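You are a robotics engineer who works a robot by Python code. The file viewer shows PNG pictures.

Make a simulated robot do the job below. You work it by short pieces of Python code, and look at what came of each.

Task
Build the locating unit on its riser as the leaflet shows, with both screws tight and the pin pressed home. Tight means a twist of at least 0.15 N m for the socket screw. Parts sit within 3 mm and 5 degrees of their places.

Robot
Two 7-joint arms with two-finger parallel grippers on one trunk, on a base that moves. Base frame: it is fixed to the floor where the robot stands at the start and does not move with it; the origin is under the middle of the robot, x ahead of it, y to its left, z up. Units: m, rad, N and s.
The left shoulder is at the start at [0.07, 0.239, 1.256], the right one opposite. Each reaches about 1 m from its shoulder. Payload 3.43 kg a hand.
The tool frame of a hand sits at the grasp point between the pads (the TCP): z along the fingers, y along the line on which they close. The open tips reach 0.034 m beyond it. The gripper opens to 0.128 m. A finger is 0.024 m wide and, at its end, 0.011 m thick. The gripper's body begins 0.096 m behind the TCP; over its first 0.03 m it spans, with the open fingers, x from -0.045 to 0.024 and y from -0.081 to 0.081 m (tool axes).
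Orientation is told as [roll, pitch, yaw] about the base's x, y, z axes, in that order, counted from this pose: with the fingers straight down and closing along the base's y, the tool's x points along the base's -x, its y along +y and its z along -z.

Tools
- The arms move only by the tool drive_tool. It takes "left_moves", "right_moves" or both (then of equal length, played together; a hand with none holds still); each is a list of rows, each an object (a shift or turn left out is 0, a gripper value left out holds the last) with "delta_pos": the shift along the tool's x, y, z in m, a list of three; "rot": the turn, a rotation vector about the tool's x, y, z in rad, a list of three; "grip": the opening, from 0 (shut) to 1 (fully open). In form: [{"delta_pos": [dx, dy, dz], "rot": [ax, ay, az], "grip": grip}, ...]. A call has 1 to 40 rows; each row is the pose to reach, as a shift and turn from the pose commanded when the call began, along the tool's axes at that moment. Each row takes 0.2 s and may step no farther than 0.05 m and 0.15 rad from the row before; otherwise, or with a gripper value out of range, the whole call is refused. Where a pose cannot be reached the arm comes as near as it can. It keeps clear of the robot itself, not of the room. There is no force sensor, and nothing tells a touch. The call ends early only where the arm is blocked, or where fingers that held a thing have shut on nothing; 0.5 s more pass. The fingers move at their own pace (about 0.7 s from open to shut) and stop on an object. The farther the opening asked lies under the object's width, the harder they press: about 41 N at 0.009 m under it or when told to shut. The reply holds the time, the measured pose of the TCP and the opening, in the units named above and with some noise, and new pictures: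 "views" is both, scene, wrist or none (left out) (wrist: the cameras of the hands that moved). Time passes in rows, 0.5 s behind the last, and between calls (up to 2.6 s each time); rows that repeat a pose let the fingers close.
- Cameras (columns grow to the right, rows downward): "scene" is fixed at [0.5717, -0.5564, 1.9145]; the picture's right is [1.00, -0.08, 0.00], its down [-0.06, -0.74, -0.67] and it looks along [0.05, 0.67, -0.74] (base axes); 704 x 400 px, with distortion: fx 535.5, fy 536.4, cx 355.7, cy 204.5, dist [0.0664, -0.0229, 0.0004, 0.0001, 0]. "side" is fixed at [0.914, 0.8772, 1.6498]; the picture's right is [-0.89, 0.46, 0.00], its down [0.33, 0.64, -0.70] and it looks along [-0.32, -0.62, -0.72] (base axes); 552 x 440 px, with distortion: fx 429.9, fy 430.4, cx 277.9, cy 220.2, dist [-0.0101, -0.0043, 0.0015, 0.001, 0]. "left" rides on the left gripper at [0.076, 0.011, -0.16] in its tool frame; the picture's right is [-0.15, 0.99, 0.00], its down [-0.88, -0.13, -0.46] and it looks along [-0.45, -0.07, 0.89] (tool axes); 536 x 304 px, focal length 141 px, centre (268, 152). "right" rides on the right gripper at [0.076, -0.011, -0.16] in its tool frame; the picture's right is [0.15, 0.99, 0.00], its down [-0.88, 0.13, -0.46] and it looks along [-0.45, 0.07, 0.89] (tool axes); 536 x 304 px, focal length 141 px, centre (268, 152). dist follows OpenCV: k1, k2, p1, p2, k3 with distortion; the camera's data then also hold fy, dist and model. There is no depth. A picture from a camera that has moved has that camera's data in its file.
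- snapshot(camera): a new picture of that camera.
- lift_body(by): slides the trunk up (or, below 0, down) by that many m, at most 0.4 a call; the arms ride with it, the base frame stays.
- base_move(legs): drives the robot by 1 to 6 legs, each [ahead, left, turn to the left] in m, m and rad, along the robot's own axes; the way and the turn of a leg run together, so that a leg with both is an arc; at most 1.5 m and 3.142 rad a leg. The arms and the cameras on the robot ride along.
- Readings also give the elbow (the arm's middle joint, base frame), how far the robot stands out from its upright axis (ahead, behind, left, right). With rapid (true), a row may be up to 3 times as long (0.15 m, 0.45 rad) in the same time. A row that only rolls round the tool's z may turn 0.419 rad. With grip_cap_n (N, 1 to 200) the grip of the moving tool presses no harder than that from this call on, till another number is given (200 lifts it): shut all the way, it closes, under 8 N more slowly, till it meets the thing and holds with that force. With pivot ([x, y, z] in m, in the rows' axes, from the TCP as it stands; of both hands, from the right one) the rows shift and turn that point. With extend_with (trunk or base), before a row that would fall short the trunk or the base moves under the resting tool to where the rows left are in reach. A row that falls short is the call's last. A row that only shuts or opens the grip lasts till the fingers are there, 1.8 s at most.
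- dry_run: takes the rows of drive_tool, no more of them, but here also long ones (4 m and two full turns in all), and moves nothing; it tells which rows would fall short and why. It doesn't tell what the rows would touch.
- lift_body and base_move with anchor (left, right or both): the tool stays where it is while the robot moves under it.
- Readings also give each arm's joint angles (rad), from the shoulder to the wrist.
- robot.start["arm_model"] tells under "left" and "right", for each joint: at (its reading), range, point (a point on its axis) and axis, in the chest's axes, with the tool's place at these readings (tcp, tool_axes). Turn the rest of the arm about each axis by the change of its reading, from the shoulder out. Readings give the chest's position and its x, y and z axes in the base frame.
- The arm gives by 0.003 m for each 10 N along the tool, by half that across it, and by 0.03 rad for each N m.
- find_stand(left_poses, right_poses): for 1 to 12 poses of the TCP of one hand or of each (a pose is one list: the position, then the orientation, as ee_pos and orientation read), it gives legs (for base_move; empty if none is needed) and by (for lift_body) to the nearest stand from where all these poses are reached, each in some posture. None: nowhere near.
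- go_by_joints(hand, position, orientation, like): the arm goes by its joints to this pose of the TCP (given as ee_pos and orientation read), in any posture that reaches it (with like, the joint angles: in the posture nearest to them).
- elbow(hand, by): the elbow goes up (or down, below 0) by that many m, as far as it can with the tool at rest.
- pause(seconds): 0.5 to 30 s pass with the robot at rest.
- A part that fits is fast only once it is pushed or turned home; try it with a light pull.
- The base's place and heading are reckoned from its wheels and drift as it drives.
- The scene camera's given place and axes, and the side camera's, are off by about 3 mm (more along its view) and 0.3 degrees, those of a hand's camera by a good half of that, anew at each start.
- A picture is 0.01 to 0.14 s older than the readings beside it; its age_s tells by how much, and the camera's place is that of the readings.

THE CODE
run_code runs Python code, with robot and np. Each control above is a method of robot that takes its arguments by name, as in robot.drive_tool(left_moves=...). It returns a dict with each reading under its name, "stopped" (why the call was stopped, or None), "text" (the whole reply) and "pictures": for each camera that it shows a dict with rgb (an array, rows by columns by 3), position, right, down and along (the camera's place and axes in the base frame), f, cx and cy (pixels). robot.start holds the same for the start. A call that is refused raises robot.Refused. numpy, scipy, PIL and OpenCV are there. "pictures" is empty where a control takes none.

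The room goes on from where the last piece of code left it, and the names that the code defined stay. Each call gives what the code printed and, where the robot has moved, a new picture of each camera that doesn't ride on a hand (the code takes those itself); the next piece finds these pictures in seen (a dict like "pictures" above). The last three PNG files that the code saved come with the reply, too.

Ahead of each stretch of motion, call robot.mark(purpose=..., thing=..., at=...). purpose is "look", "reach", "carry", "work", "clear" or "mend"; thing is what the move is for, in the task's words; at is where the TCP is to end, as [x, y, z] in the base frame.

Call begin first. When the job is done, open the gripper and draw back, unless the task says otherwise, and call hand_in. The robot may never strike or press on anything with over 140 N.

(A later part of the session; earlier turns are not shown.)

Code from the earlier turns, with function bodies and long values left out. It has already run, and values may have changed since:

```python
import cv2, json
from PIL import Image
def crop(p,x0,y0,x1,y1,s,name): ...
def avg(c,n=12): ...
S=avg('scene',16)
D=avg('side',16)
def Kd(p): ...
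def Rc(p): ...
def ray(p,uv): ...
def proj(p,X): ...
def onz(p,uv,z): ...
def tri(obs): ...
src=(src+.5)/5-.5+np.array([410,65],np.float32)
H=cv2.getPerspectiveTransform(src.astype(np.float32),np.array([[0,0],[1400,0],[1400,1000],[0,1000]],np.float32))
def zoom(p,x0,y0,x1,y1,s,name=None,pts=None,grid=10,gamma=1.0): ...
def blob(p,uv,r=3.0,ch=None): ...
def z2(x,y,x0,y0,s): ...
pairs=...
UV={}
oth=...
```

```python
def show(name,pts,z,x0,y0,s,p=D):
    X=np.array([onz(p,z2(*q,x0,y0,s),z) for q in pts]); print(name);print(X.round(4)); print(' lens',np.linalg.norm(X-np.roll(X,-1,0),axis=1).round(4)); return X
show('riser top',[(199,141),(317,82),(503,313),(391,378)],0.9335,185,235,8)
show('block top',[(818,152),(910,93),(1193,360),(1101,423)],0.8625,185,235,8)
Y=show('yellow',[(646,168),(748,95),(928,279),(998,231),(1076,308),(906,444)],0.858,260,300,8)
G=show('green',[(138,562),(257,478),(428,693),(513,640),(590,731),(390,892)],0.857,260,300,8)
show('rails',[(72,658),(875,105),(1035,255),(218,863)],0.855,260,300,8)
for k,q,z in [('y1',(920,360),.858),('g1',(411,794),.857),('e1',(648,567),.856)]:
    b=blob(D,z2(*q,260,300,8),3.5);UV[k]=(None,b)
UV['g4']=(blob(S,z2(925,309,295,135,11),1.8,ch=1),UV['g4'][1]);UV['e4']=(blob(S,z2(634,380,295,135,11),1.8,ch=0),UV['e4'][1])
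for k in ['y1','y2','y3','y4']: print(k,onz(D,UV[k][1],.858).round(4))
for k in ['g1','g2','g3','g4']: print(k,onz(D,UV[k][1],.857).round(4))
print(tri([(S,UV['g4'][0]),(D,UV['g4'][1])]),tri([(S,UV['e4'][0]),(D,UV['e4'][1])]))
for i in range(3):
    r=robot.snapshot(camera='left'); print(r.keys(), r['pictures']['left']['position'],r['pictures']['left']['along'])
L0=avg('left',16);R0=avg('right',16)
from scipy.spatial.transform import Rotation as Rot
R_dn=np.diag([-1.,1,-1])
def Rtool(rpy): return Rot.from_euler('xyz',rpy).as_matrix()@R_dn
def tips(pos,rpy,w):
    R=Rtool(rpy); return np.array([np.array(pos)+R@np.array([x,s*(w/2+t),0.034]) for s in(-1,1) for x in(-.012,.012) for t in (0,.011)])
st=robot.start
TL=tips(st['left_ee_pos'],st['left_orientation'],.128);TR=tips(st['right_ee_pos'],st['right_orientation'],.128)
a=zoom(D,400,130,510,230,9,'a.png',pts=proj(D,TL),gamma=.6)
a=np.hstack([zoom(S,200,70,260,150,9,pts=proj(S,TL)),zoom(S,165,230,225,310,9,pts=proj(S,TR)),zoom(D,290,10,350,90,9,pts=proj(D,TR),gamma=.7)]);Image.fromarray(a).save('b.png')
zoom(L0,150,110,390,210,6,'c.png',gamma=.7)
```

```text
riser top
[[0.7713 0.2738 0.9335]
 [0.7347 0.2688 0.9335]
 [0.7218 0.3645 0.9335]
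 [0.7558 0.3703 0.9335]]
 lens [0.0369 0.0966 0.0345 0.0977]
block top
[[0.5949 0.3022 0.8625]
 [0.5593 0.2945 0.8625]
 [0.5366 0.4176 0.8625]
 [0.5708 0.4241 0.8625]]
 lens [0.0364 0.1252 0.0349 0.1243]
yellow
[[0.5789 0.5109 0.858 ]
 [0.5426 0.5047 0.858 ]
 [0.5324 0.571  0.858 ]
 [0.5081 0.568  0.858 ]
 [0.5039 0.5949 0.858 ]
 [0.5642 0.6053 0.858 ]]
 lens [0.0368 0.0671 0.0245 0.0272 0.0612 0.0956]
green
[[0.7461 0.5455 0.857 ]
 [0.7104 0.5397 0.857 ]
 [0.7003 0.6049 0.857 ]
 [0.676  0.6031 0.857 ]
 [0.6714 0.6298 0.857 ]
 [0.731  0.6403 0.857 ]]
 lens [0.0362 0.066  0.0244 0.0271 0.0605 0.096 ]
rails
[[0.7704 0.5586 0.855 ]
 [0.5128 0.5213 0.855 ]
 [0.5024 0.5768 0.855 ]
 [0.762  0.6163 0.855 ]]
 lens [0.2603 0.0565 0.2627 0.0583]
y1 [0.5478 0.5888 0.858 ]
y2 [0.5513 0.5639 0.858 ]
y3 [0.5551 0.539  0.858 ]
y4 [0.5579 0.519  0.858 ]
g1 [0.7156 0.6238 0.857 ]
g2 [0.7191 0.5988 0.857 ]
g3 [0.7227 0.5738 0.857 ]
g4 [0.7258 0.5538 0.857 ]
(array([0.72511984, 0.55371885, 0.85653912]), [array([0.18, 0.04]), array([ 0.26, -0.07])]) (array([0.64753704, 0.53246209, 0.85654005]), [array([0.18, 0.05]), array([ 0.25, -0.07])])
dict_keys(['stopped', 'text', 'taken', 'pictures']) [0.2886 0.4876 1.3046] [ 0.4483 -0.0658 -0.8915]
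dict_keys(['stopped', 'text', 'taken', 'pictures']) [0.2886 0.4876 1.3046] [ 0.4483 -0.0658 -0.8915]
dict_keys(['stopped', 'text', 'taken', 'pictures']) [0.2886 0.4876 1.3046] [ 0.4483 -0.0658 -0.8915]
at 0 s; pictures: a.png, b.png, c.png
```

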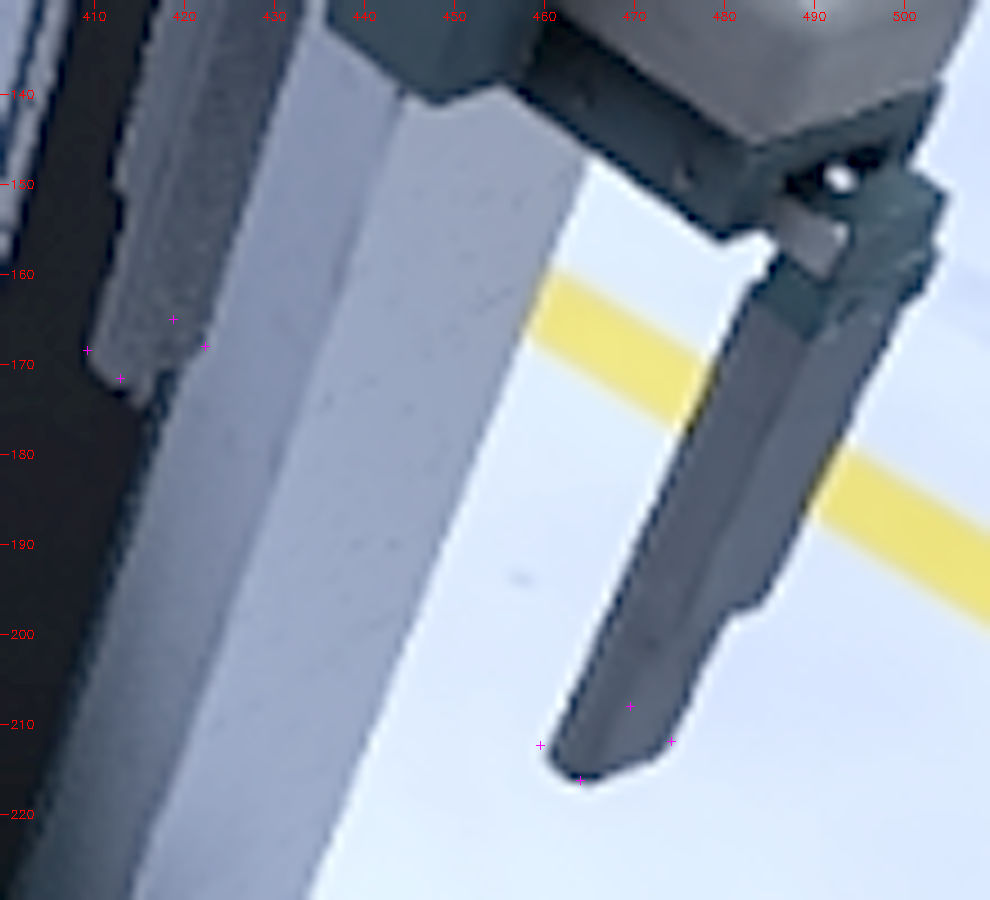

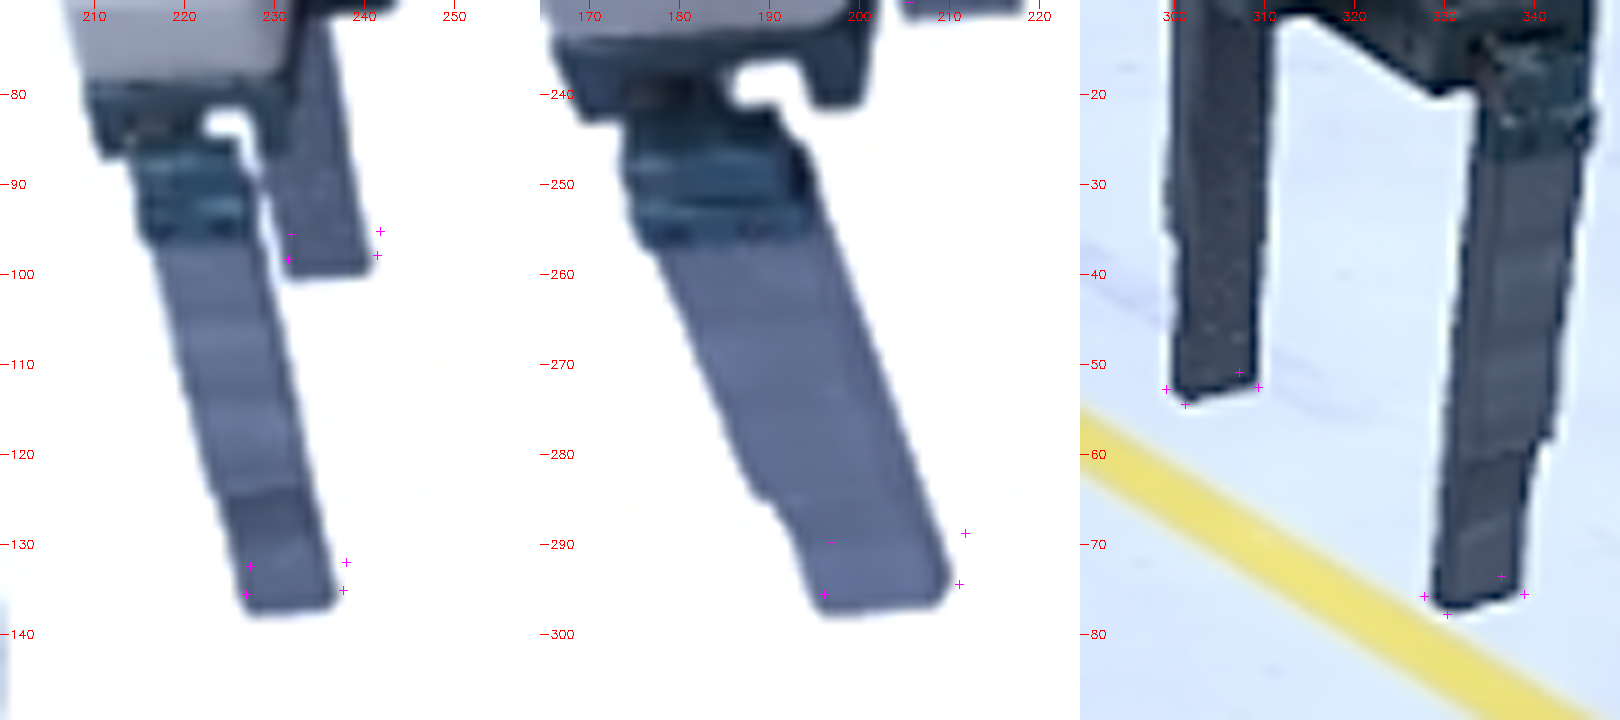

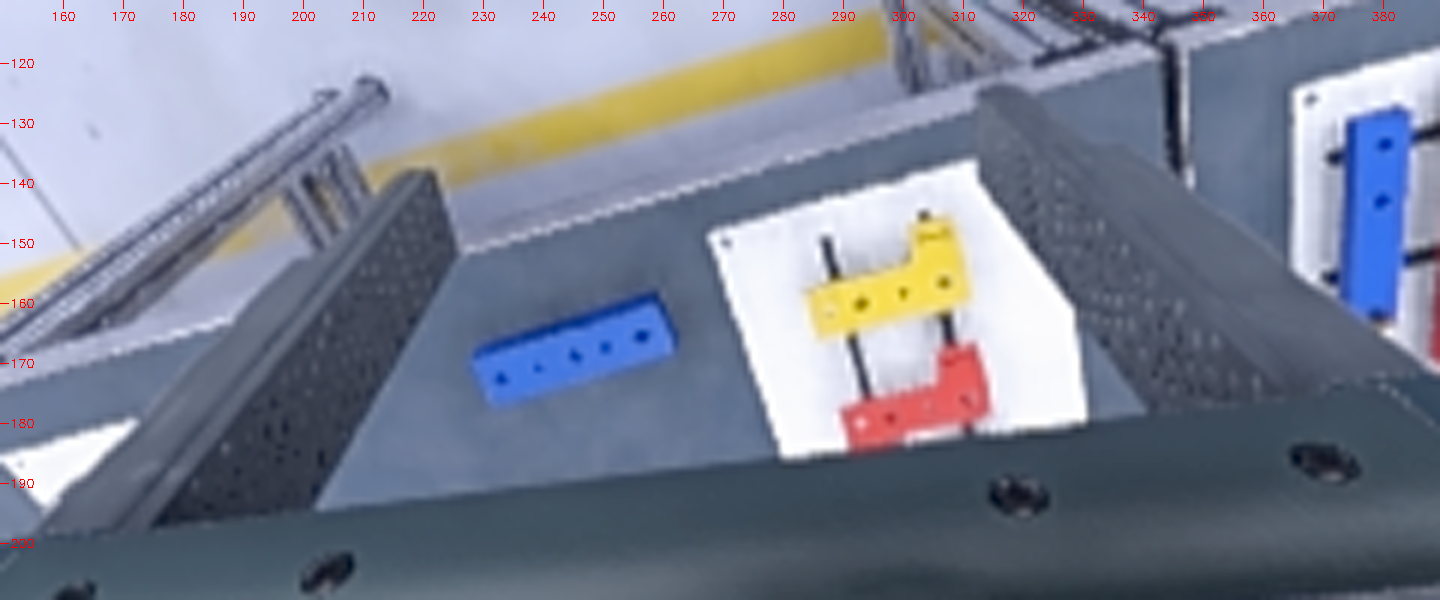

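```python
from scipy.spatial.transform import Slerp
from scipy.optimize import least_squares
def Ry(yaw_deg,roll=0,pitch=0): return Rtool([roll,pitch,np.radians(yaw_deg)])
CMD={'left':[np.array(st['left_ee_pos']),Rtool([0,0,0]),1.0],'right':[np.array(st['right_ee_pos']),Rtool([0,0,0]),1.0]}
def rel(hand,p,R,g=None):
    p0,R0,_=CMD[hand]
    d={'delta_pos':(R0.T@(np.array(p)-p0)).tolist(),'rot':Rot.from_matrix(R0.T@R).as_rotvec().tolist()}
    if g is not None: d['grip']=float(g)
    return d
for name,p,y in [('yellow',[.553,.55,.891],99),('green',[.722,.585,.890],99),('green up',[.722,.585,.96],99),('riser',[.746,.315,.972],98),('riser up',[.746,.315,1.06],98),('riser-82',[.746,.315,.98],-82),('block',[.565,.36,.89],101),('screwA',[.613,.12,.918],0),('pin',[.632,0,.92],0)]:
    r=robot.dry_run(left_moves=[rel('left',p,Ry(y))]); print(name,r['text'])
print(r.keys())
print(robot.find_stand(left_poses=[[.722,.585,.89,0,0,1.72],[.746,.315,.972,0,0,1.72],[.755,.26,1.05,0,0,0],[.632,0,.92,0,0,0]])['text'])
```

```text
yellow every row is in reach
green left hand would fall short: row 1 (row 1: joint 1, 2 at its end (1 is at the shoulder); short by 0.071 m and 0.262 rad; another posture of the arm reaches the last pose; with extend_with the robot looks for a place from which the rows are in reach)
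green up left hand would fall short: row 1 (row 1: joint 1, 2 at its end (1 is at the shoulder); short by 0.032 m and 0.14 rad; another posture of the arm reaches the last pose; with extend_with the robot looks for a place from which the rows are in reach)
riser left hand would fall short: row 1 (row 1: joint 1, 2 at its end (1 is at the shoulder); short by 0.057 m and 0.209 rad; another posture of the arm reaches the last pose; with extend_with the robot looks for a place from which the rows are in reach)
riser up left hand would fall short: row 1 (row 1: joint 1, 2 at its end (1 is at the shoulder); short by 0.026 m and 0.087 rad; another posture of the arm reaches the last pose; with extend_with the robot looks for a place from which the rows are in reach)
riser-82 left hand would fall short: row 1 (row 1: joint 1, 2 at its end (1 is at the shoulder); short by 0.053 m and 0.157 rad; another posture of the arm reaches the last pose; with extend_with the robot looks for a place from which the rows are in reach)
block every row is in reach
screwA left hand would fall short: row 1 (row 1: joint 1, 2 at its end (1 is at the shoulder); short by 0.111 m and 0.0 rad; another posture of the arm reaches the last pose; with extend_with the robot looks for a place from which the rows are in reach)
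pin left hand would fall short: row 1 (row 1: joint 1, 2 at its end (1 is at the shoulder); short by 0.213 m and 0.0 rad; another posture of the arm reaches the last pose; with extend_with the robot looks for a place from which the rows are in reach)
dict_keys(['stopped', 'text', 'left hand would fall short', 'pictures'])
legs: [[0.15, 0.075, 0.0]]
by: 0.0
at 0 s; pictures: scene, side
```

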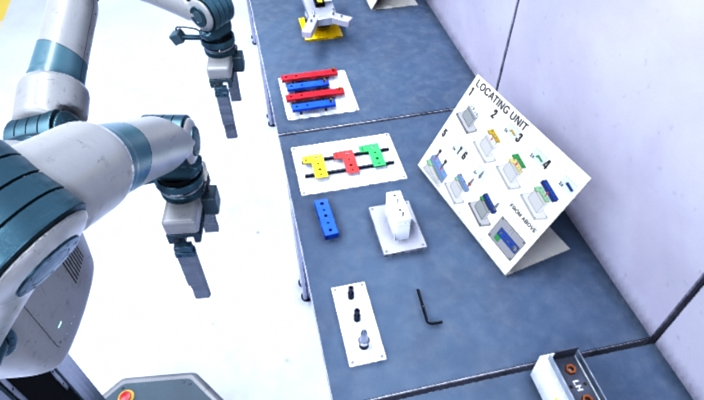

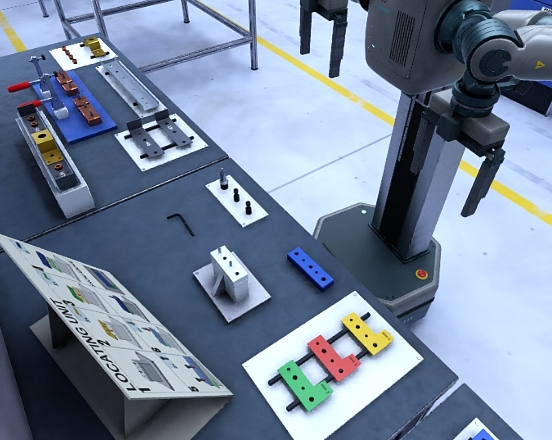

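```python
AM=robot.start['arm_model']
def fk(hand,q,chest=np.zeros(3),Rch=np.eye(3)):
    m=AM[hand];R=np.eye(3);t=np.zeros(3);pts=[]
    for i in range(7):
        a=np.array(m['axis'][i]);a/=np.linalg.norm(a);p=np.array(m['point'][i])
        pts.append(R@p+t)
        Ri=Rot.from_rotvec(a*(q[i]-m['at'][i])).as_matrix()
        t=t+R@(p-Ri@p);R=R@Ri
    return chest+Rch@(R@np.array(m['tcp'])+t),Rch@R@np.array(m['tool_axes']).T,chest+np.array(pts)@Rch.T
def ik(hand,p,R,q0,chest,Rch=np.eye(3),elz=None,w=0.01):
    rg=np.array(AM[hand]['range'])
    def f(q):
        P_,R_,pts=fk(hand,q,chest,Rch)
        r=np.r_[(P_-p)*10,Rot.from_matrix(R_@R.T).as_rotvec()*3,w*(q-q0)]
        if elz is not None: r=np.r_[r,0.3*(pts[3][2]-elz)]
        return r
    s=least_squares(f,np.clip(q0,rg[:,0]+.02,rg[:,1]-.02),bounds=(rg[:,0]+.01,rg[:,1]-.01))
    return s.x,np.linalg.norm(s.fun[:3])/10,fk(hand,s.x,chest,Rch)[2]
ch0=np.array(st['chest position'])
print(fk('left',st['left_joint angles'],ch0)[0])
T=[('yellow',[.553,.55,.891],99),('riser',[.746,.315,.972],98),('green',[.722,.585,.890],99),('block',[.565,.36,.89],101),('riser-82',[.746,.315,.98],-82),('screwA',[.613,.12,.918],0),('pin',[.632,0,.92],0),('key',[.78,.08,.885],90)]
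for b in [(0,0,0),(0.1,0,0),(0.15,0.1,0),(0.15,0.3,0)]:
    print('base',b)
    for hand in ['left','right']:
        q=np.array([1.6,0.9,1.2,1.3,1.5,-1.3,1.5]) if hand=='left' else np.array(st['right_joint angles'])
        for n,p,y in T:
            q1,e,pts=ik(hand,np.array(p),Ry(y),q,ch0+b,elz=1.36)
            if e<0.005: q=q1;print(' ',hand,n,q1.round(2),round(e,4),'elbow',pts[3].round(2))
```

```text
[0.36186677 0.47454137 1.1484365 ]
base (0, 0, 0)
  left yellow [ 1.97  1.09 -2.56  1.58  1.79 -0.95  2.06] 0.0 elbow [0.28 0.61 1.32]
  left riser [ 1.88  0.44 -2.48  1.13  2.24 -1.06  2.09] 0.0 elbow [0.45 0.4  1.36]
  left green [ 1.62  0.64 -2.56  0.62  2.44 -1.12  1.46] 0.0002 elbow [0.42 0.48 1.25]
  left block [ 1.95  0.78 -2.56  1.82  1.71 -0.83  2.61] 0.0 elbow [0.37 0.53 1.35]
  left riser-82 [ 1.8  -0.29  2.22  1.14  1.09  1.17  1.04] 0.0 elbow [0.48 0.14 1.33]
  right screwA [ 1.88 -0.26 -2.44  1.26 -0.82  0.87 -2.05] 0.0 elbow [ 0.47 -0.11  1.36]
  right pin [ 1.88  0.02 -2.39  1.45 -1.04  0.86 -2.04] 0.0 elbow [ 0.49 -0.22  1.36]
base (0.1, 0, 0)
  left yellow [ 2.09  1.37 -2.56  1.88  1.52 -1.09  2.2 ] 0.0 elbow [0.27 0.66 1.28]
  left riser [ 1.93  0.69 -2.31  1.6   1.87 -1.08  2.44] 0.0 elbow [0.5  0.49 1.36]
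  left green [ 1.86  0.93 -2.56  1.23  2.06 -0.95  1.78] 0.0 elbow [0.44 0.57 1.31]
  left block [ 1.98  0.96 -2.56  2.14  1.42 -0.91  2.87] 0.0 elbow [0.42 0.58 1.34]
  left screwA [ 1.88  0.4  -2.3   2.01  1.6  -0.91  1.5 ] 0.0 elbow [0.56 0.38 1.36]
  left pin [ 1.86  0.12 -2.24  1.81  1.75 -0.9   1.52] 0.0 elbow [0.59 0.27 1.36]
  left key [ 1.84  0.06 -2.56  1.33  2.26 -0.78  2.4 ] 0.0 elbow [0.59 0.25 1.34]
  right screwA [ 1.87 -0.17 -2.24  1.62 -1.21  0.87 -1.6 ] 0.0 elbow [ 0.57 -0.14  1.36]
  right pin [ 1.87  0.12 -2.25  1.81 -1.38  0.9  -1.63] 0.0 elbow [ 0.59 -0.26  1.36]
base (0.15, 0.1, 0)
  left yellow [ 2.06  1.34 -2.56  2.19  1.35 -1.1   2.58] 0.0 elbow [0.33 0.75 1.29]
  left riser [ 1.91  0.61 -2.21  1.81  1.76 -1.08  2.77] 0.0 elbow [0.57 0.56 1.36]
  left green [ 1.95  0.97 -2.56  1.64  1.79 -0.91  2.21] 0.0 elbow [0.47 0.68 1.33]
  left block [ 0.76  0.92 -1.    2.33  1.15 -1.79  2.99] 0.0007 elbow [0.43 0.66 1.06]
  left screwA [ 1.83  0.2  -2.18  2.04  1.56 -0.96  1.77] 0.0 elbow [0.64 0.4  1.35]
  left pin [ 1.86 -0.1  -2.18  1.76  1.79 -0.91  1.69] 0.0 elbow [0.63 0.27 1.36]
  left key [ 1.87 -0.11 -2.54  1.39  2.28 -0.74  2.59] 0.0 elbow [0.63 0.27 1.36]
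  right riser-82 [ 1.88 -0.39 -2.28  1.05 -0.82  1.08 -0.58] 0.0 elbow [0.59 0.05 1.35]
  right screwA [ 1.86  0.08 -2.21  1.98 -1.51  0.9  -1.36] 0.0 elbow [ 0.64 -0.15  1.36]
  right pin [ 1.88  0.36 -2.28  2.09 -1.59  0.92 -1.51] 0.0 elbow [ 0.62 -0.27  1.36]
base (0.15, 0.3, 0)
  left yellow [ 0.72  0.89 -0.97  2.37  1.14 -1.84  2.99] 0.0007 elbow [0.43 0.85 1.05]
  left riser [ 1.25  0.26 -1.25  1.63  1.27 -1.82  2.99] 0.0006 elbow [0.62 0.62 1.14]
  left green [ 1.9   0.66 -2.47  1.84  1.68 -0.85  2.75] 0.0 elbow [0.56 0.78 1.35]
  left screwA [ 1.87 -0.29 -2.18  1.6   1.91 -0.89  1.68] 0.0 elbow [0.61 0.39 1.36]
  left key [ 1.53 -0.39 -2.07  0.75  1.92 -1.22  2.66] 0.0004 elbow [0.6  0.35 1.23]
  right yellow [ 1.6  -0.36 -1.96  1.52 -1.53  1.17 -2.99] 0.0019 elbow [0.61 0.24 1.26]
  right block [ 1.86 -0.09 -2.26  2.   -1.57  0.81 -2.92] 0.0 elbow [0.63 0.12 1.36]
  right screwA [ 1.91  0.55 -2.36  2.21 -1.69  0.92 -1.57] 0.0 elbow [ 0.58 -0.15  1.36]
  right pin [ 2.    0.82 -2.49  2.15 -1.64  0.93 -1.92] 0.0 elbow [ 0.51 -0.24  1.36]
at 0 s; pictures: none, as the robot has not moved
```

```python
T=[('yellow up',[.553,.55,.96],-81),('yellow',[.553,.55,.891],-81),('riser',[.746,.315,.972],-82),('green',[.722,.585,.890],-81),('block',[.565,.36,.89],-79),('riser98',[.746,.315,.98],98),('screwA',[.613,.12,.918],60),('pin',[.632,0,.92],0),('key',[.78,.08,.885],-82)]
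for b,h in [((0.12,0,0),0),((0.09,0.05,0),-15),((0.07,0.06,0),-20)]:
    Rz=Rot.from_euler('z',h,degrees=True).as_matrix()
    print('base',b,h,'right hand',(Rz@np.array(st['right_ee_pos'])+b).round(2))
    for elz in (1.2,1.32):
        q=np.array([1.6,0.9,-2,1.6,1.5,-1.3,-1.])
        for n,p,y in T:
            q1,e,pts=ik('left',np.array(p),Ry(y),q if n!='riser98' else np.r_[q[:6],2.4],ch0+b,Rz,elz=elz)
            q=q1;print(' ',n,q1.round(2),round(e,4),'elbow',pts[3].round(2))
```

```text
base (0.12, 0, 0) 0 right hand [0.48 0.02 1.2 ]
  yellow up [ 1.37  1.53 -1.53  1.98  1.5  -1.42 -0.96] 0.0 elbow [0.24 0.67 1.25]
  yellow [ 0.92  1.48 -1.24  1.93  1.41 -1.29 -0.96] 0.0 elbow [0.25 0.66 1.22]
  riser [ 1.36  0.84 -1.38  1.68  1.44 -1.61 -0.61] 0.0 elbow [0.49 0.54 1.2 ]
  green [ 1.27  1.13 -1.49  1.31  1.5  -1.36 -1.23] 0.0 elbow [0.39 0.61 1.2 ]
  block [ 1.26  1.19 -1.6   2.19  1.29 -1.38 -0.35] 0.0 elbow [0.37 0.63 1.2 ]
  riser98 [ 1.37  0.85 -1.38  1.68  1.44 -1.63  2.53] 0.0 elbow [0.49 0.54 1.2 ]
  screwA [ 1.42  0.59 -1.68  2.08  1.37 -1.46  2.55] 0.0 elbow [0.56 0.45 1.2 ]
  pin [ 1.44  0.3  -1.69  1.87  1.41 -1.45  1.59] 0.0 elbow [0.61 0.33 1.2 ]
  key [ 1.44  0.35 -1.74  1.42  1.49 -1.34 -0.34] 0.0 elbow [0.6  0.36 1.2 ]
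  yellow up [ 2.33  1.5  -2.56  1.98  1.53 -1.35 -0.96] 0.0 elbow [0.24 0.67 1.27]
  yellow [ 2.11  1.43 -2.56  1.93  1.48 -1.13 -0.93] 0.0 elbow [0.27 0.66 1.27]
  riser [ 1.83  0.79 -2.1   1.68  1.72 -1.21 -0.62] 0.0 elbow [0.51 0.52 1.32]
  green [ 1.89  0.98 -2.56  1.31  1.99 -0.95 -1.31] 0.0 elbow [0.44 0.59 1.31]
  block [ 1.94  1.03 -2.49  2.19  1.37 -0.98 -0.24] 0.0 elbow [0.42 0.6  1.32]
  riser98 [ 1.82  0.8  -2.08  1.68  1.72 -1.23  2.53] 0.0 elbow [0.5  0.53 1.32]
  screwA [ 1.77  0.48 -2.14  2.08  1.5  -1.07  2.61] 0.0 elbow [0.58 0.41 1.32]
  pin [ 1.75  0.2  -2.09  1.87  1.62 -1.06  1.61] 0.0 elbow [0.61 0.3  1.32]
  key [ 1.75  0.2  -2.3   1.42  1.92 -0.93 -0.4 ] 0.0 elbow [0.61 0.3  1.31]
base (0.09, 0.05, 0) -15 right hand [ 0.44 -0.03  1.2 ]
  yellow up [ 1.97  1.87 -2.04  2.1   1.43 -1.56 -0.89] 0.0 elbow [0.25 0.69 1.21]
  yellow [ 1.98  1.85 -2.26  2.05  1.34 -1.37 -0.88] 0.0 elbow [0.25 0.69 1.2 ]
  riser [ 1.33  1.11 -1.38  1.8   1.47 -1.57 -0.49] 0.0 elbow [0.52 0.57 1.21]
  green [ 0.9   1.43 -1.15  1.48  1.51 -1.31 -1.11] 0.0 elbow [0.4  0.65 1.21]
  block [ 0.82  1.41 -1.18  2.3   1.25 -1.38 -0.23] 0.0 elbow [0.4  0.65 1.2 ]
  riser98 [ 1.25  1.1  -1.25  1.8   1.44 -1.64  2.64] 0.0 elbow [0.52 0.57 1.2 ]
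  screwA [ 1.39  0.79 -1.65  2.14  1.35 -1.46  2.67] 0.0 elbow [0.6  0.46 1.2 ]
  pin [ 1.43  0.5  -1.67  1.91  1.4  -1.46  1.69] 0.0 elbow [0.64 0.34 1.2 ]
  key [ 1.43  0.59 -1.71  1.51  1.47 -1.34 -0.23] 0.0 elbow [0.63 0.37 1.2 ]
  yellow up [ 1.01  1.84 -1.33  2.1   1.54 -1.24 -0.86] 0.0 elbow [0.27 0.69 1.31]
  yellow [ 0.64  1.78 -1.21  2.05  1.46 -1.   -0.81] 0.0 elbow [0.3  0.68 1.31]
  riser [ 1.86  1.07 -2.1   1.8   1.65 -1.27 -0.49] 0.0 elbow [0.53 0.56 1.31]
  green [ 2.05  1.37 -2.56  1.48  1.73 -1.08 -1.12] 0.0 elbow [0.43 0.64 1.28]
  block [ 2.03  1.33 -2.56  2.3   1.28 -1.1  -0.13] 0.0 elbow [0.44 0.63 1.29]
  riser98 [ 1.93  1.05 -2.19  1.8   1.68 -1.24  2.65] 0.0 elbow [0.53 0.55 1.32]
  screwA [ 1.8   0.68 -2.2   2.14  1.46 -1.07  2.74] 0.0 elbow [0.62 0.42 1.32]
  pin [ 1.77  0.4  -2.13  1.91  1.59 -1.06  1.72] 0.0 elbow [0.64 0.3  1.32]
  key [ 1.77  0.45 -2.32  1.51  1.85 -0.93 -0.27] 0.0 elbow [0.64 0.32 1.31]
base (0.07, 0.06, 0) -20 right hand [ 0.42 -0.05  1.2 ]
  yellow up [ 1.89  1.95 -1.95  2.09  1.43 -1.56 -0.9 ] 0.0 elbow [0.24 0.69 1.2 ]
  yellow [ 1.89  1.93 -2.16  2.04  1.34 -1.37 -0.89] 0.0 elbow [0.25 0.69 1.2 ]
  riser [ 1.29  1.2  -1.34  1.79  1.47 -1.56 -0.5 ] 0.0 elbow [0.52 0.57 1.21]
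  green [ 0.85  1.52 -1.17  1.47  1.57 -1.25 -1.12] 0.0 elbow [0.41 0.65 1.23]
  block [ 0.55  1.49 -0.94  2.29  1.26 -1.33 -0.22] 0.0 elbow [0.41 0.65 1.22]
  riser98 [ 1.16  1.18 -1.15  1.79  1.44 -1.65  2.63] 0.0 elbow [0.52 0.56 1.19]
  screwA [ 1.37  0.88 -1.62  2.14  1.35 -1.47  2.66] 0.0 elbow [0.6  0.46 1.2 ]
  pin [ 1.42  0.59 -1.65  1.91  1.4  -1.46  1.68] 0.0 elbow [0.64 0.34 1.2 ]
  key [ 1.42  0.68 -1.7   1.5   1.47 -1.34 -0.24] 0.0 elbow [0.63 0.37 1.2 ]
  yellow up [ 1.1   1.91 -1.44  2.09  1.55 -1.22 -0.87] 0.0 elbow [0.27 0.69 1.31]
  yellow [ 0.85  1.84 -1.44  2.04  1.47 -0.98 -0.82] 0.0 elbow [0.3  0.68 1.32]
  riser [ 1.91  1.15 -2.17  1.79  1.65 -1.26 -0.5 ] 0.0 elbow [0.53 0.55 1.31]
  green [ 2.12  1.49 -2.56  1.47  1.66 -1.15 -1.12] 0.0 elbow [0.42 0.64 1.26]
  block [ 2.07  1.46 -2.56  2.29  1.28 -1.17 -0.17] 0.0 elbow [0.43 0.64 1.26]
  riser98 [ 1.99  1.14 -2.26  1.79  1.68 -1.24  2.64] 0.0 elbow [0.53 0.55 1.32]
  screwA [ 1.82  0.77 -2.23  2.14  1.47 -1.07  2.73] 0.0 elbow [0.61 0.41 1.32]
  pin [ 1.78  0.49 -2.15  1.91  1.6  -1.06  1.71] 0.0 elbow [0.64 0.3  1.32]
  key [ 1.78  0.53 -2.34  1.5   1.85 -0.93 -0.28] 0.0 elbow [0.64 0.32 1.31]
at 0 s; pictures: none, as the robot has not moved
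```

```python
print('base front',onz(R0,(275,79),0.2).round(2),'legs',onz(R0,(250,113),0).round(2),onz(R0,(342,113),0).round(2),'edge',onz(R0,(260,147),.848).round(2),onz(R0,(380,146),.848).round(2))
def plan(hand,wps,blend=0.03,acc=0.014,wmax=0.135):
    """wps: list of (pos, R or yaw_deg, grip or None, max step per row). Smooth rows through rounded corners."""
    p0,R0_,g0=CMD[hand]
    ps=[p0];Rs=[R0_];gs=[g0];vs=[]
    for p,R,g,v in wps:
        ps.append(np.array(p,float));Rs.append(Rs[-1] if R is None else (Ry(R) if np.isscalar(R) else R));gs.append(gs[-1] if g is None else g);vs.append(v)
    n=len(wps);ps=np.array(ps);Ls=np.linalg.norm(np.diff(ps,axis=0),axis=1)
    sl=Slerp(np.arange(n+1),Rot.from_matrix(np.array(Rs)))
    def pos(u):
        k=int(round(u))
        if 0<k<n and blend>0 and min(Ls[k-1],Ls[k])>1e-6:
            a=min(blend/Ls[k-1],.49);b=min(blend/Ls[k],.49)
            if k-a<u<k+b:
                t=0.5*(u-k+a)/a if u<k else .5+.5*(u-k)/b
                A=ps[k]+(ps[k-1]-ps[k])*a;B=ps[k]+(ps[k+1]-ps[k])*b
                return (1-t)**2*A+2*t*(1-t)*ps[k]+t*t*B
        i=min(int(u),n-1);return ps[i]+(ps[i+1]-ps[i])*(u-i)
    U=np.linspace(0,n,300*n+1);Pp=np.array([pos(u) for u in U]);RR=sl(U)
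    dl=np.linalg.norm(np.diff(Pp,axis=0),axis=1);da=(RR[1:]*RR[:-1].inv()).magnitude()
    vv=np.array([vs[min(int(u),n-1)] for u in (U[1:]+U[:-1])/2])
    ds=np.maximum(np.maximum(dl,da*0.04/wmax),1e-9)
    v=ds/np.maximum(np.maximum(dl/vv,da/wmax),1e-9)
    v[0]=min(v[0],np.sqrt(acc*ds[0]));v[-1]=min(v[-1],np.sqrt(acc*ds[-1]))
    for i in range(1,len(v)): v[i]=min(v[i],np.sqrt(v[i-1]**2+2*acc*ds[i]))
    for i in range(len(v)-2,-1,-1): v[i]=min(v[i],np.sqrt(v[i+1]**2+2*acc*ds[i]))
    Tt=np.r_[0,np.cumsum(ds/v)];N=max(1,int(np.ceil(Tt[-1])))
    us=np.clip(np.interp(np.arange(1,N+1)/N*Tt[-1],Tt,U),0,n)
    return [(pos(u),sl(u).as_matrix(),float(np.interp(u,np.arange(n+1),gs))) for u in us]
LOG=[]
def report(r,hand='left'):
    p=np.array(r[hand+'_ee_pos']);R=Rtool(r[hand+'_orientation'])
    print('t',r['clock'],'stop',r['stopped'],'pos',p,'rpy',r[hand+'_orientation'],'w',r[hand+'_grip_width'],'| err mm',((p-CMD[hand][0])*1e3).round(1),'mrad',(Rot.from_matrix(R@CMD[hand][1].T).as_rotvec()*1e3).round(1),'q',r[hand+'_joint angles'],'chest z',r['chest position'][2])
def play(hand,rows,dry=False,quiet=False,**kw):
    if dry:
        r=robot.dry_run(**{hand+'_moves':[rel(hand,*x) for x in rows[:40]]});print(len(rows),'rows',r['text']);return r
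    for i in range(0,len(rows),40):
        ch=rows[i:i+40];gprev=CMD[hand][2];mv=[]
        for p,R,g in ch:
            mv.append(rel(hand,p,R,None if abs(g-gprev)<1e-9 else g));gprev=g
        r=robot.drive_tool(**{hand+'_moves':mv},**kw)
        CMD[hand]=[np.array(ch[-1][0]),ch[-1][1],ch[-1][2]];LOG.append((hand,list(CMD[hand]),r))
        if not quiet: report(r,hand)
        if r['stopped'] or 'short' in r['text']: print(r['text']);break
    return r
def go(wps,hand='left',blend=0.03,**kw): return play(hand,plan(hand,wps,blend),**kw)
go([([0.29,-0.33,1.195],0,None,0.04)],hand='right',dry=True)
b=np.array([0.14,0.11,0]);q=np.array([1.4,0.9,-1.6,1.6,1.5,-1.3,-1.])
for n,p,y in T:
    q,e,pts=ik('left',np.array(p),Ry(y),q if n!='riser98' else np.r_[q[:6],2.4],ch0+b,elz=1.24);print(' ',n,q.round(2),round(e,4),'elbow',pts[3].round(2))
```

```text
base front [0.27 0.06 0.2 ] legs [ 0.58 -0.12  0.  ] [0.46 0.74 0.  ] edge [0.52 0.01 0.85] [0.45 0.48 0.85]
12 rows right hand would fall short: row 7, 8, 9, 10, 11, 12 (row 7: joint 4 at its end (1 is at the shoulder); short by 0.01 m and 0.0 rad; the last pose is in reach with the trunk moved by -0.05 m; with extend_with the robot looks for a place from which the rows are in reach)
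  yellow up [ 1.39  1.43 -1.57  2.24  1.45 -1.45 -0.6 ] 0.0 elbow [0.3  0.77 1.24]
  yellow [ 1.43  1.39 -1.82  2.18  1.32 -1.27 -0.58] 0.0 elbow [0.32 0.77 1.23]
  riser [ 1.53  0.69 -1.65  1.77  1.52 -1.48 -0.35] 0.0 elbow [0.56 0.6  1.24]
  green [ 1.52  1.1  -1.87  1.62  1.53 -1.24 -0.89] 0.0 elbow [0.43 0.72 1.24]
  block [ 1.55  0.92 -1.99  2.31  1.26 -1.26  0.06] 0.0 elbow [0.49 0.67 1.24]
  riser98 [ 1.53  0.69 -1.63  1.77  1.53 -1.5   2.8 ] 0.0 elbow [0.56 0.6  1.24]
  screwA [ 1.55  0.3  -1.84  2.    1.43 -1.33  2.76] 0.0 elbow [0.63 0.45 1.24]
  pin [ 1.55  0.02 -1.82  1.7   1.52 -1.32  1.69] 0.0 elbow [0.64 0.33 1.24]
  key [ 1.55  0.11 -1.94  1.33  1.65 -1.21 -0.22] 0.0 elbow [0.64 0.36 1.24]
at 0 s; pictures: scene, side
```

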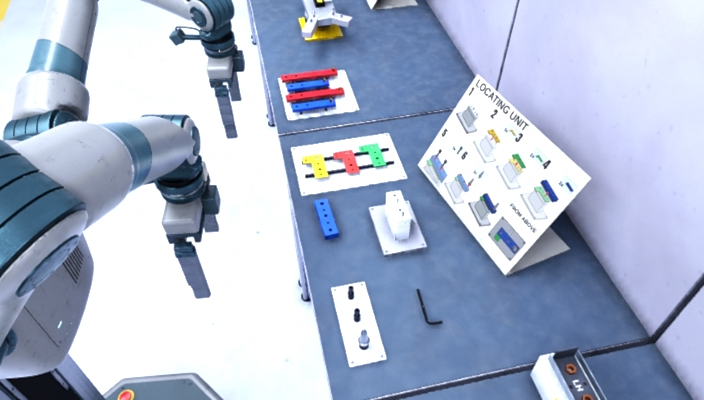

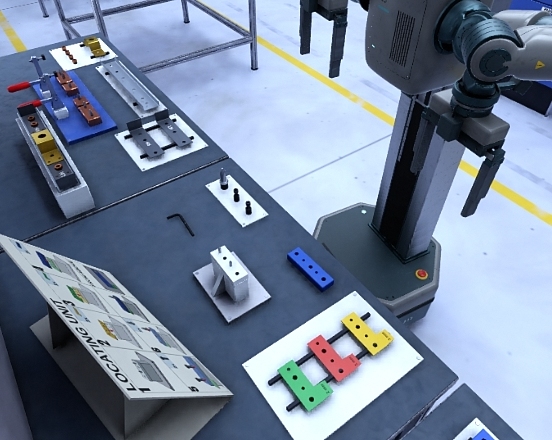

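```python
w=[([0.365,-0.34,1.195],0,None,0.04)]
r=go(w,hand='right',dry=True)
assert 'every row' in r['text']
b=np.array([0.12,0.10,0])
qy,e,pts=ik('left',np.array([.554,.55,.965]),Ry(-81.7),np.array([1.45,1.3,-1.7,2.2,1.4,-1.3,-.6]),ch0+b,elz=1.25);print(qy.round(2),e)
q0=np.array(st['left_joint angles'])
print([fk('left',q0+(qy-q0)*t,ch0+b)[0].round(3).tolist() for t in np.linspace(0,1,6)])
robot.mark(purpose='clear',thing='idle right hand, out of the work area',at=[0.365,-0.34,1.195])
r=go(w,hand='right')
robot.mark(purpose='reach',thing='yellow shim',at=[.554,.55,.965])
r=robot.base_move(legs=[[0.12,0.10,0]]);print(r['text'])
```

```text
12 rows every row is in reach
[ 1.53  1.41 -1.7   2.16  1.47 -1.44 -0.66] 5.951531643216671e-07
[[0.482, 0.575, 1.148], [0.483, 0.591, 1.104], [0.493, 0.59, 1.058], [0.511, 0.576, 1.017], [0.532, 0.559, 0.985], [0.554, 0.55, 0.965]]
t 3.6 stop None pos [ 0.3653 -0.342   1.1955] rpy [-0.001, 0.001, 0.001] w 0.1279 | err mm [ 0.3 -2.   0.5] mrad [-1.  1.  1.] q [2.538, 1.201, -2.072, 2.375, -1.052, 1.635, -2.037] chest z 1.2555
clock: 5.9
left_ee_pos: [0.4868, 0.5799, 1.1448]
left_orientation: [0.0, 0.002, -0.001]
left_grip_width: 0.1281
left_joint angles: [0.239, 1.866, -0.054, 2.251, 1.916, -1.536, 0.63]
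left_elbow: [0.191, 0.7513, 1.3854]
right_ee_pos: [0.4868, -0.2391, 1.1982]
right_orientation: [0.001, 0.001, -0.001]
right_grip_width: 0.1279
right_joint angles: [2.538, 1.201, -2.07, 2.374, -1.051, 1.635, -2.037]
right_elbow: [0.3087, -0.5266, 1.3949]
trunk travel left (down, up): [-0.735, 0.205]
robot x, y, heading: [0.1244, 0.0997, 0.003]
stands out: [0.419, 0.299, 0.734, 0.705]
chest position: [0.1241, 0.1034, 1.2552]
chest axes: [[1.0, -0.0006, -0.0017], [0.0006, 1.0, 0.0], [0.0017, 0.0, 1.0]]
at 6 s; pictures: scene, side
```

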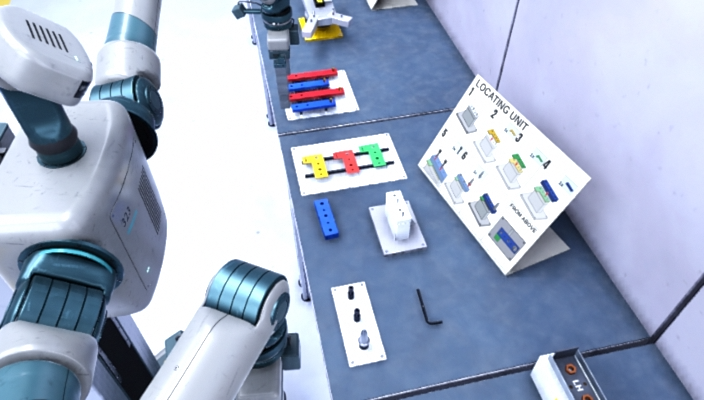

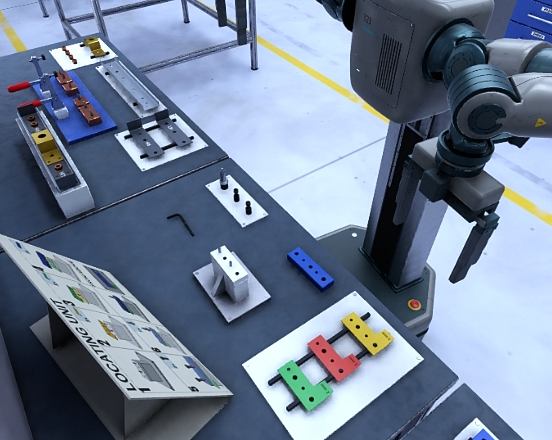

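```python
VIEWS={}
def look(name,r,n=8):
    v={'r':r,'L':avg('left',n),'S':avg('scene',n),'D':avg('side',n),'cmd':list(CMD['left'])}
    v['p']=np.array(r['left_ee_pos']);v['R']=Rtool(r['left_orientation']);v['w']=r['left_grip_width'];VIEWS[name]=v;return v
v=look('base',r)
r=robot.go_by_joints(hand='left',position=[.554,.55,.965],orientation=[0,0,float(np.radians(-81.7))],like=qy.tolist())
CMD['left']=[np.array([.554,.55,.965]),Ry(-81.7),1.0];report(r)
v=look('y_up',r)
zoom(v['L'],140,40,400,200,5,'a.png',grid=20)
TL=tips(r['left_ee_pos'],r['left_orientation'],.128)
zoom(v['D'],290,240,450,400,6,'b.png',pts=proj(D,TL),gamma=.7)
zoom(v['S'],260,90,390,200,8,'c.png',pts=proj(S,TL))
```

```text
t 10.6 stop None pos [0.5541 0.5496 0.9649] rpy [0.002, -0.003, -1.425] w 0.1281 | err mm [ 0.1 -0.4 -0.1] mrad [-2.7 -2.4  0.9] q [1.45, 1.417, -1.6, 2.187, 1.468, -1.456, -0.648] chest z 1.2548
at 11 s; pictures: scene, side, a.png, b.png, c.png
```

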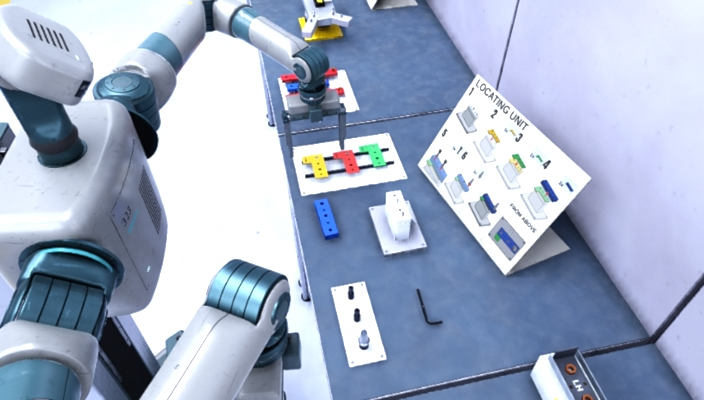

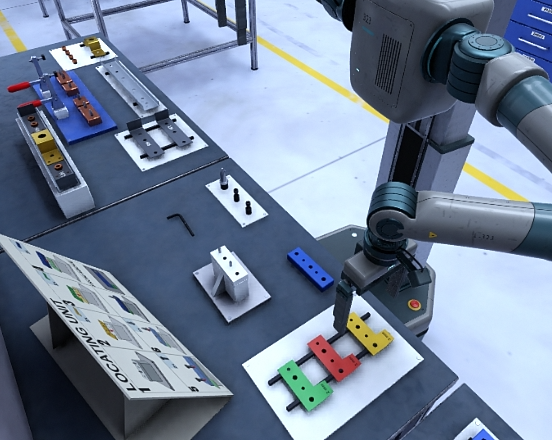

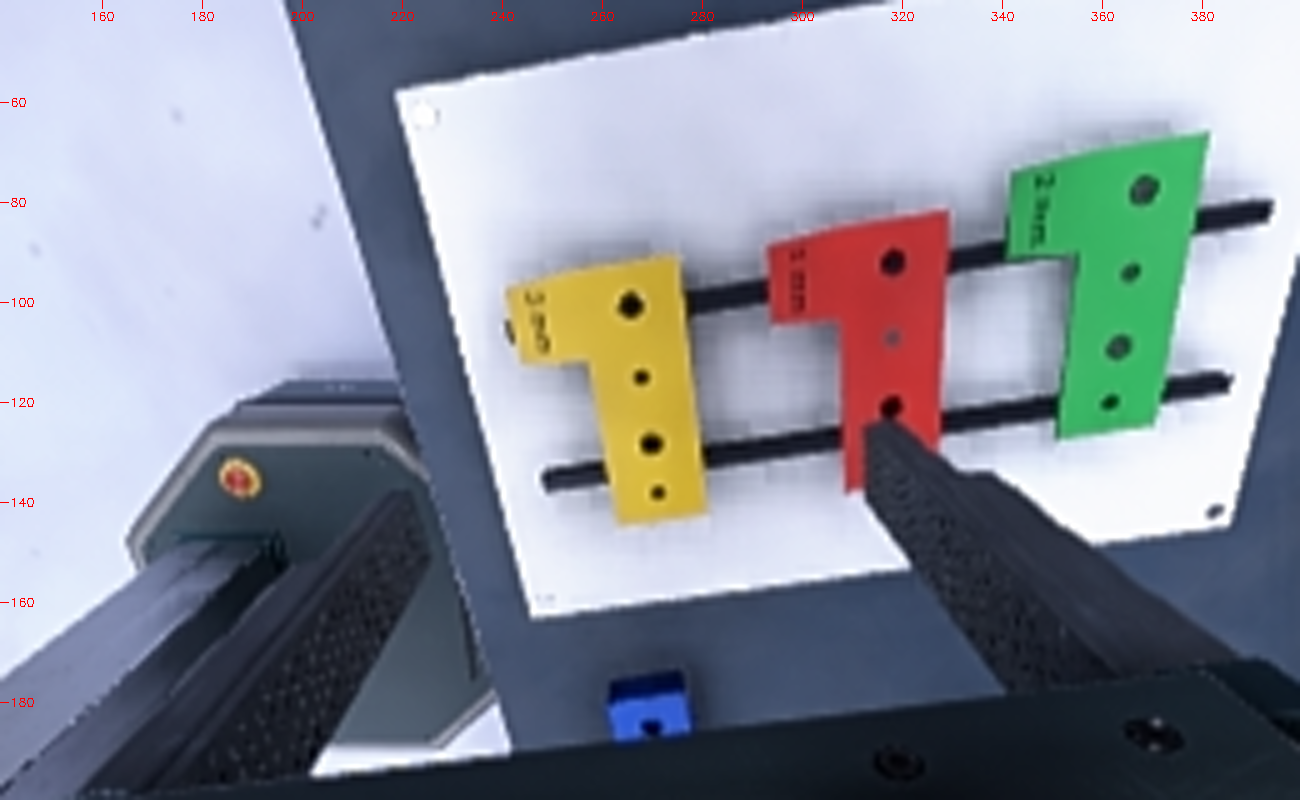

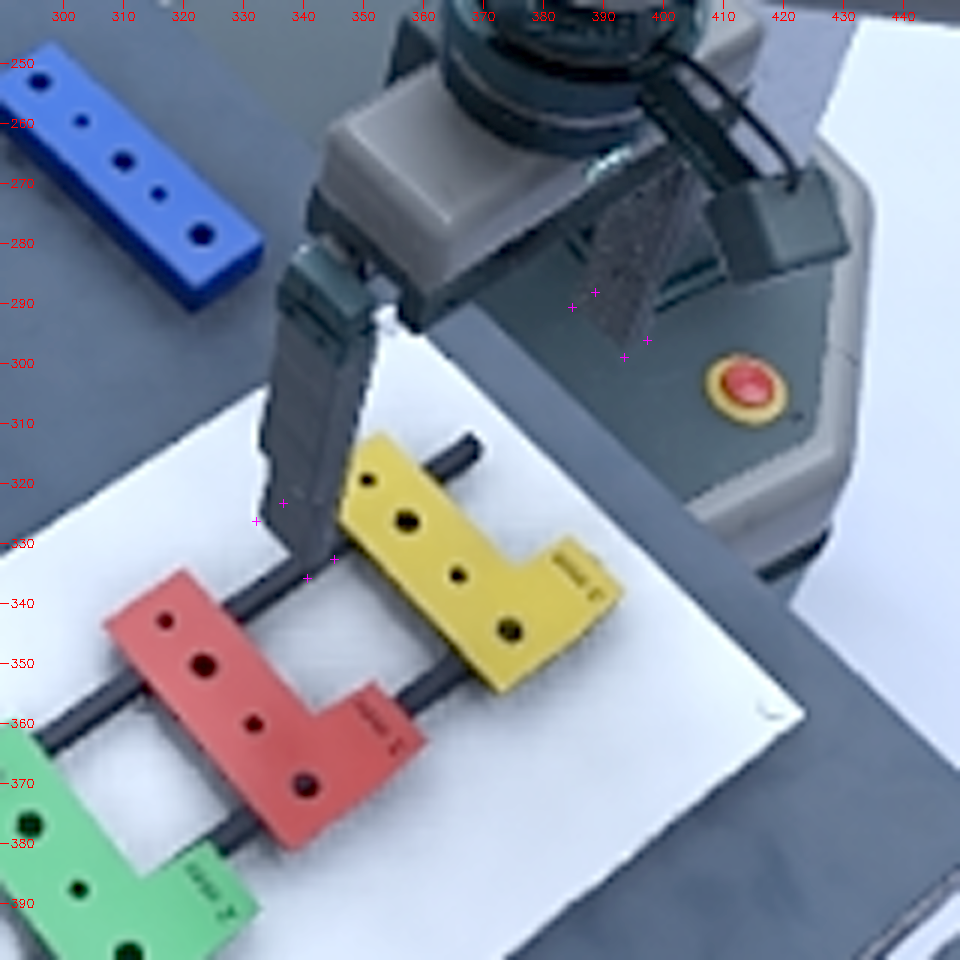

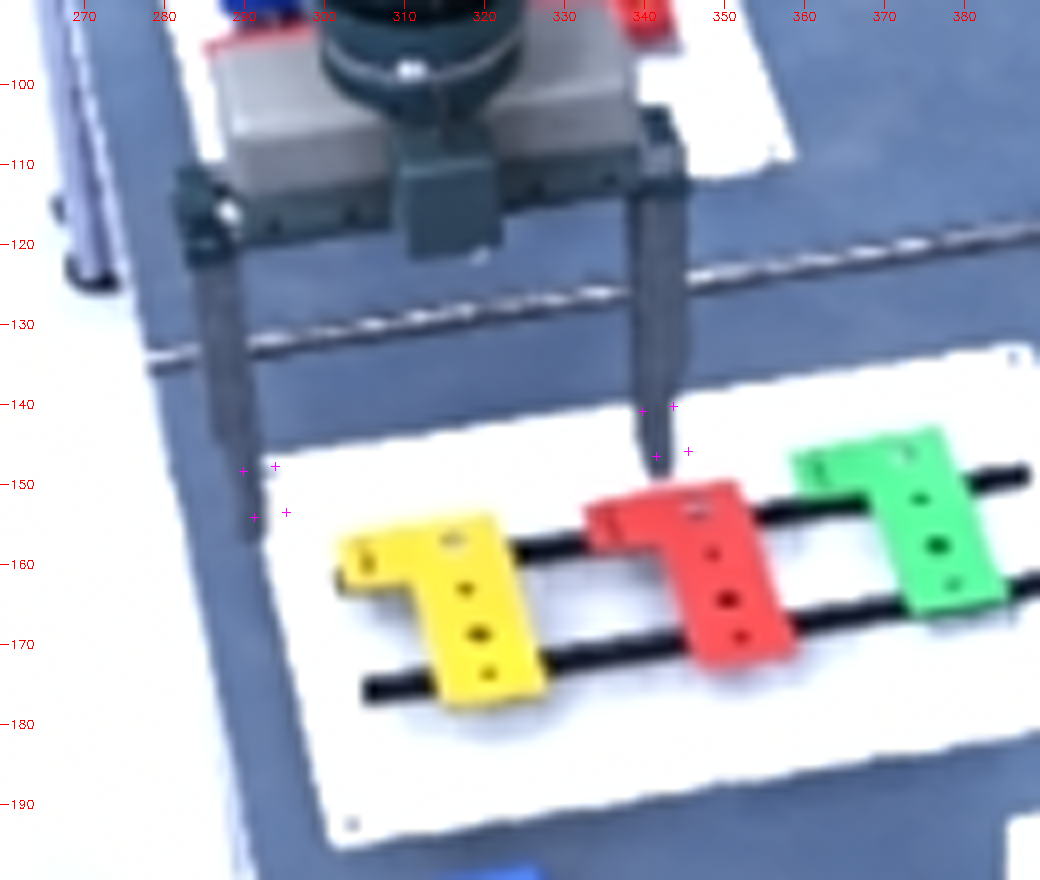

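```python
for n,v in list(VIEWS.items())+[('st',{'L':L0,'p':np.array(st['left_ee_pos']),'R':Rtool(st['left_orientation'])})]:
    print(n,(v['R'].T@(v['L']['position']-v['p'])).round(4),(Rc(v['L'])@v['R']).round(4).tolist())
v=VIEWS['y_up']
OBS=[]  # (point, view, uv)
for k,(a,b) in UV.items():
    if a is not None: OBS.append((k,'S',a))
    OBS.append((k,'D',b))
for k,q in {'y1':(630,305),'y2':(641,377),'y3':(651,443),'y4':(658,492),'e1':(893,261),'e2':(892,338),'g1':(1144,189),'g2':(1130,272),'g3':(1118,347),'g4':(1110,402)}.items():
    uv=blob(v['L'],z2(*q,140,40,5),4.2 if k[1] in '13' else 3.2);OBS.append((k,'y_up',uv))
    print(k,uv.round(2),onz(v['L'],uv,.86).round(4),tri([(D,UV[k][1]),(v['L'],uv)]))
TL=tips(v['p'],v['r']['left_orientation'],.128)
a=np.hstack([zoom(v['L'],200,120,245,175,14,pts=proj(v['L'],TL),gamma=.6),zoom(v['L'],300,110,345,165,14,pts=proj(v['L'],TL),gamma=.6)]);Image.fromarray(a).save('a.png')
v=VIEWS['base'];TL=tips(v['p'],v['r']['left_orientation'],.128)
a=np.hstack([zoom(v['L'],200,120,245,175,14,pts=proj(v['L'],TL),gamma=.6),zoom(v['L'],300,110,345,165,14,pts=proj(v['L'],TL),gamma=.6)]);Image.fromarray(a).save('b.png')
zoom(v['L'],150,80,390,200,6,'c.png',gamma=.8)
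```

```text
base [ 0.0757  0.0087 -0.1597] [[-0.1459, 0.9893, 0.0004], [-0.8806, -0.1297, -0.4559], [-0.4509, -0.0668, 0.89]]
y_up [ 0.0762  0.0115 -0.1593] [[-0.1454, 0.9894, 0.0013], [-0.8812, -0.1289, -0.4549], [-0.4499, -0.0673, 0.8906]]
st [ 0.0764  0.011  -0.1591] [[-0.1456, 0.9893, -0.001], [-0.881, -0.1301, -0.4548], [-0.4501, -0.0653, 0.8906]]
y1 [265.72 100.68] [0.5502 0.5939 0.86  ] (array([0.55103875, 0.5933223 , 0.86643743]), [array([0.69, 0.44]), array([0.42, 0.84])])
y2 [267.85 115.02] [0.554  0.5687 0.86  ] (array([0.55453219, 0.56847597, 0.86580629]), [array([0.6 , 0.52]), array([0.29, 0.81])])
y3 [269.84 128.33] [0.5579 0.5431 0.86  ] (array([0.55807125, 0.54327583, 0.86487817]), [array([0.42, 0.51]), array([0.15, 0.67])])
y4 [271.15 138.08] [0.5606 0.5228 0.86  ] (array([0.56063967, 0.52303376, 0.86393489]), [array([0.33, 0.51]), array([0.07, 0.61])])
e1 [318.17  92.1 ] [0.6412 0.6079 0.86  ] (array([0.64014063, 0.60692724, 0.86501702]), [array([0.61, 0.54]), array([0.24, 0.87])])
e2 [317.94 107.07] [0.6448 0.5829 0.86  ] (array([0.64387404, 0.58201806, 0.86456836]), [array([0.63, 0.68]), array([0.2 , 0.95])])
g1 [368.37  77.66] [0.7209 0.63   0.86  ] (array([0.71749289, 0.62847464, 0.86665507]), [array([0.67, 0.67]), array([0.18, 1.04])])
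g2 [365.69  94.1 ] [0.7245 0.6047 0.86  ] (array([0.72107696, 0.60372626, 0.86642178]), [array([0.6 , 0.69]), array([0.13, 0.96])])
g3 [363.35 108.99] [0.7283 0.5795 0.86  ] (array([0.72472687, 0.57903923, 0.86633925]), [array([0.53, 0.72]), array([0.09, 0.91])])
g4 [361.58 120.04] [0.7312 0.5592 0.86  ] (array([0.72777257, 0.55913323, 0.86598958]), [array([0.47, 0.72]), array([0.06, 0.85])])
at 11 s; pictures: a.png, b.png, c.png
```

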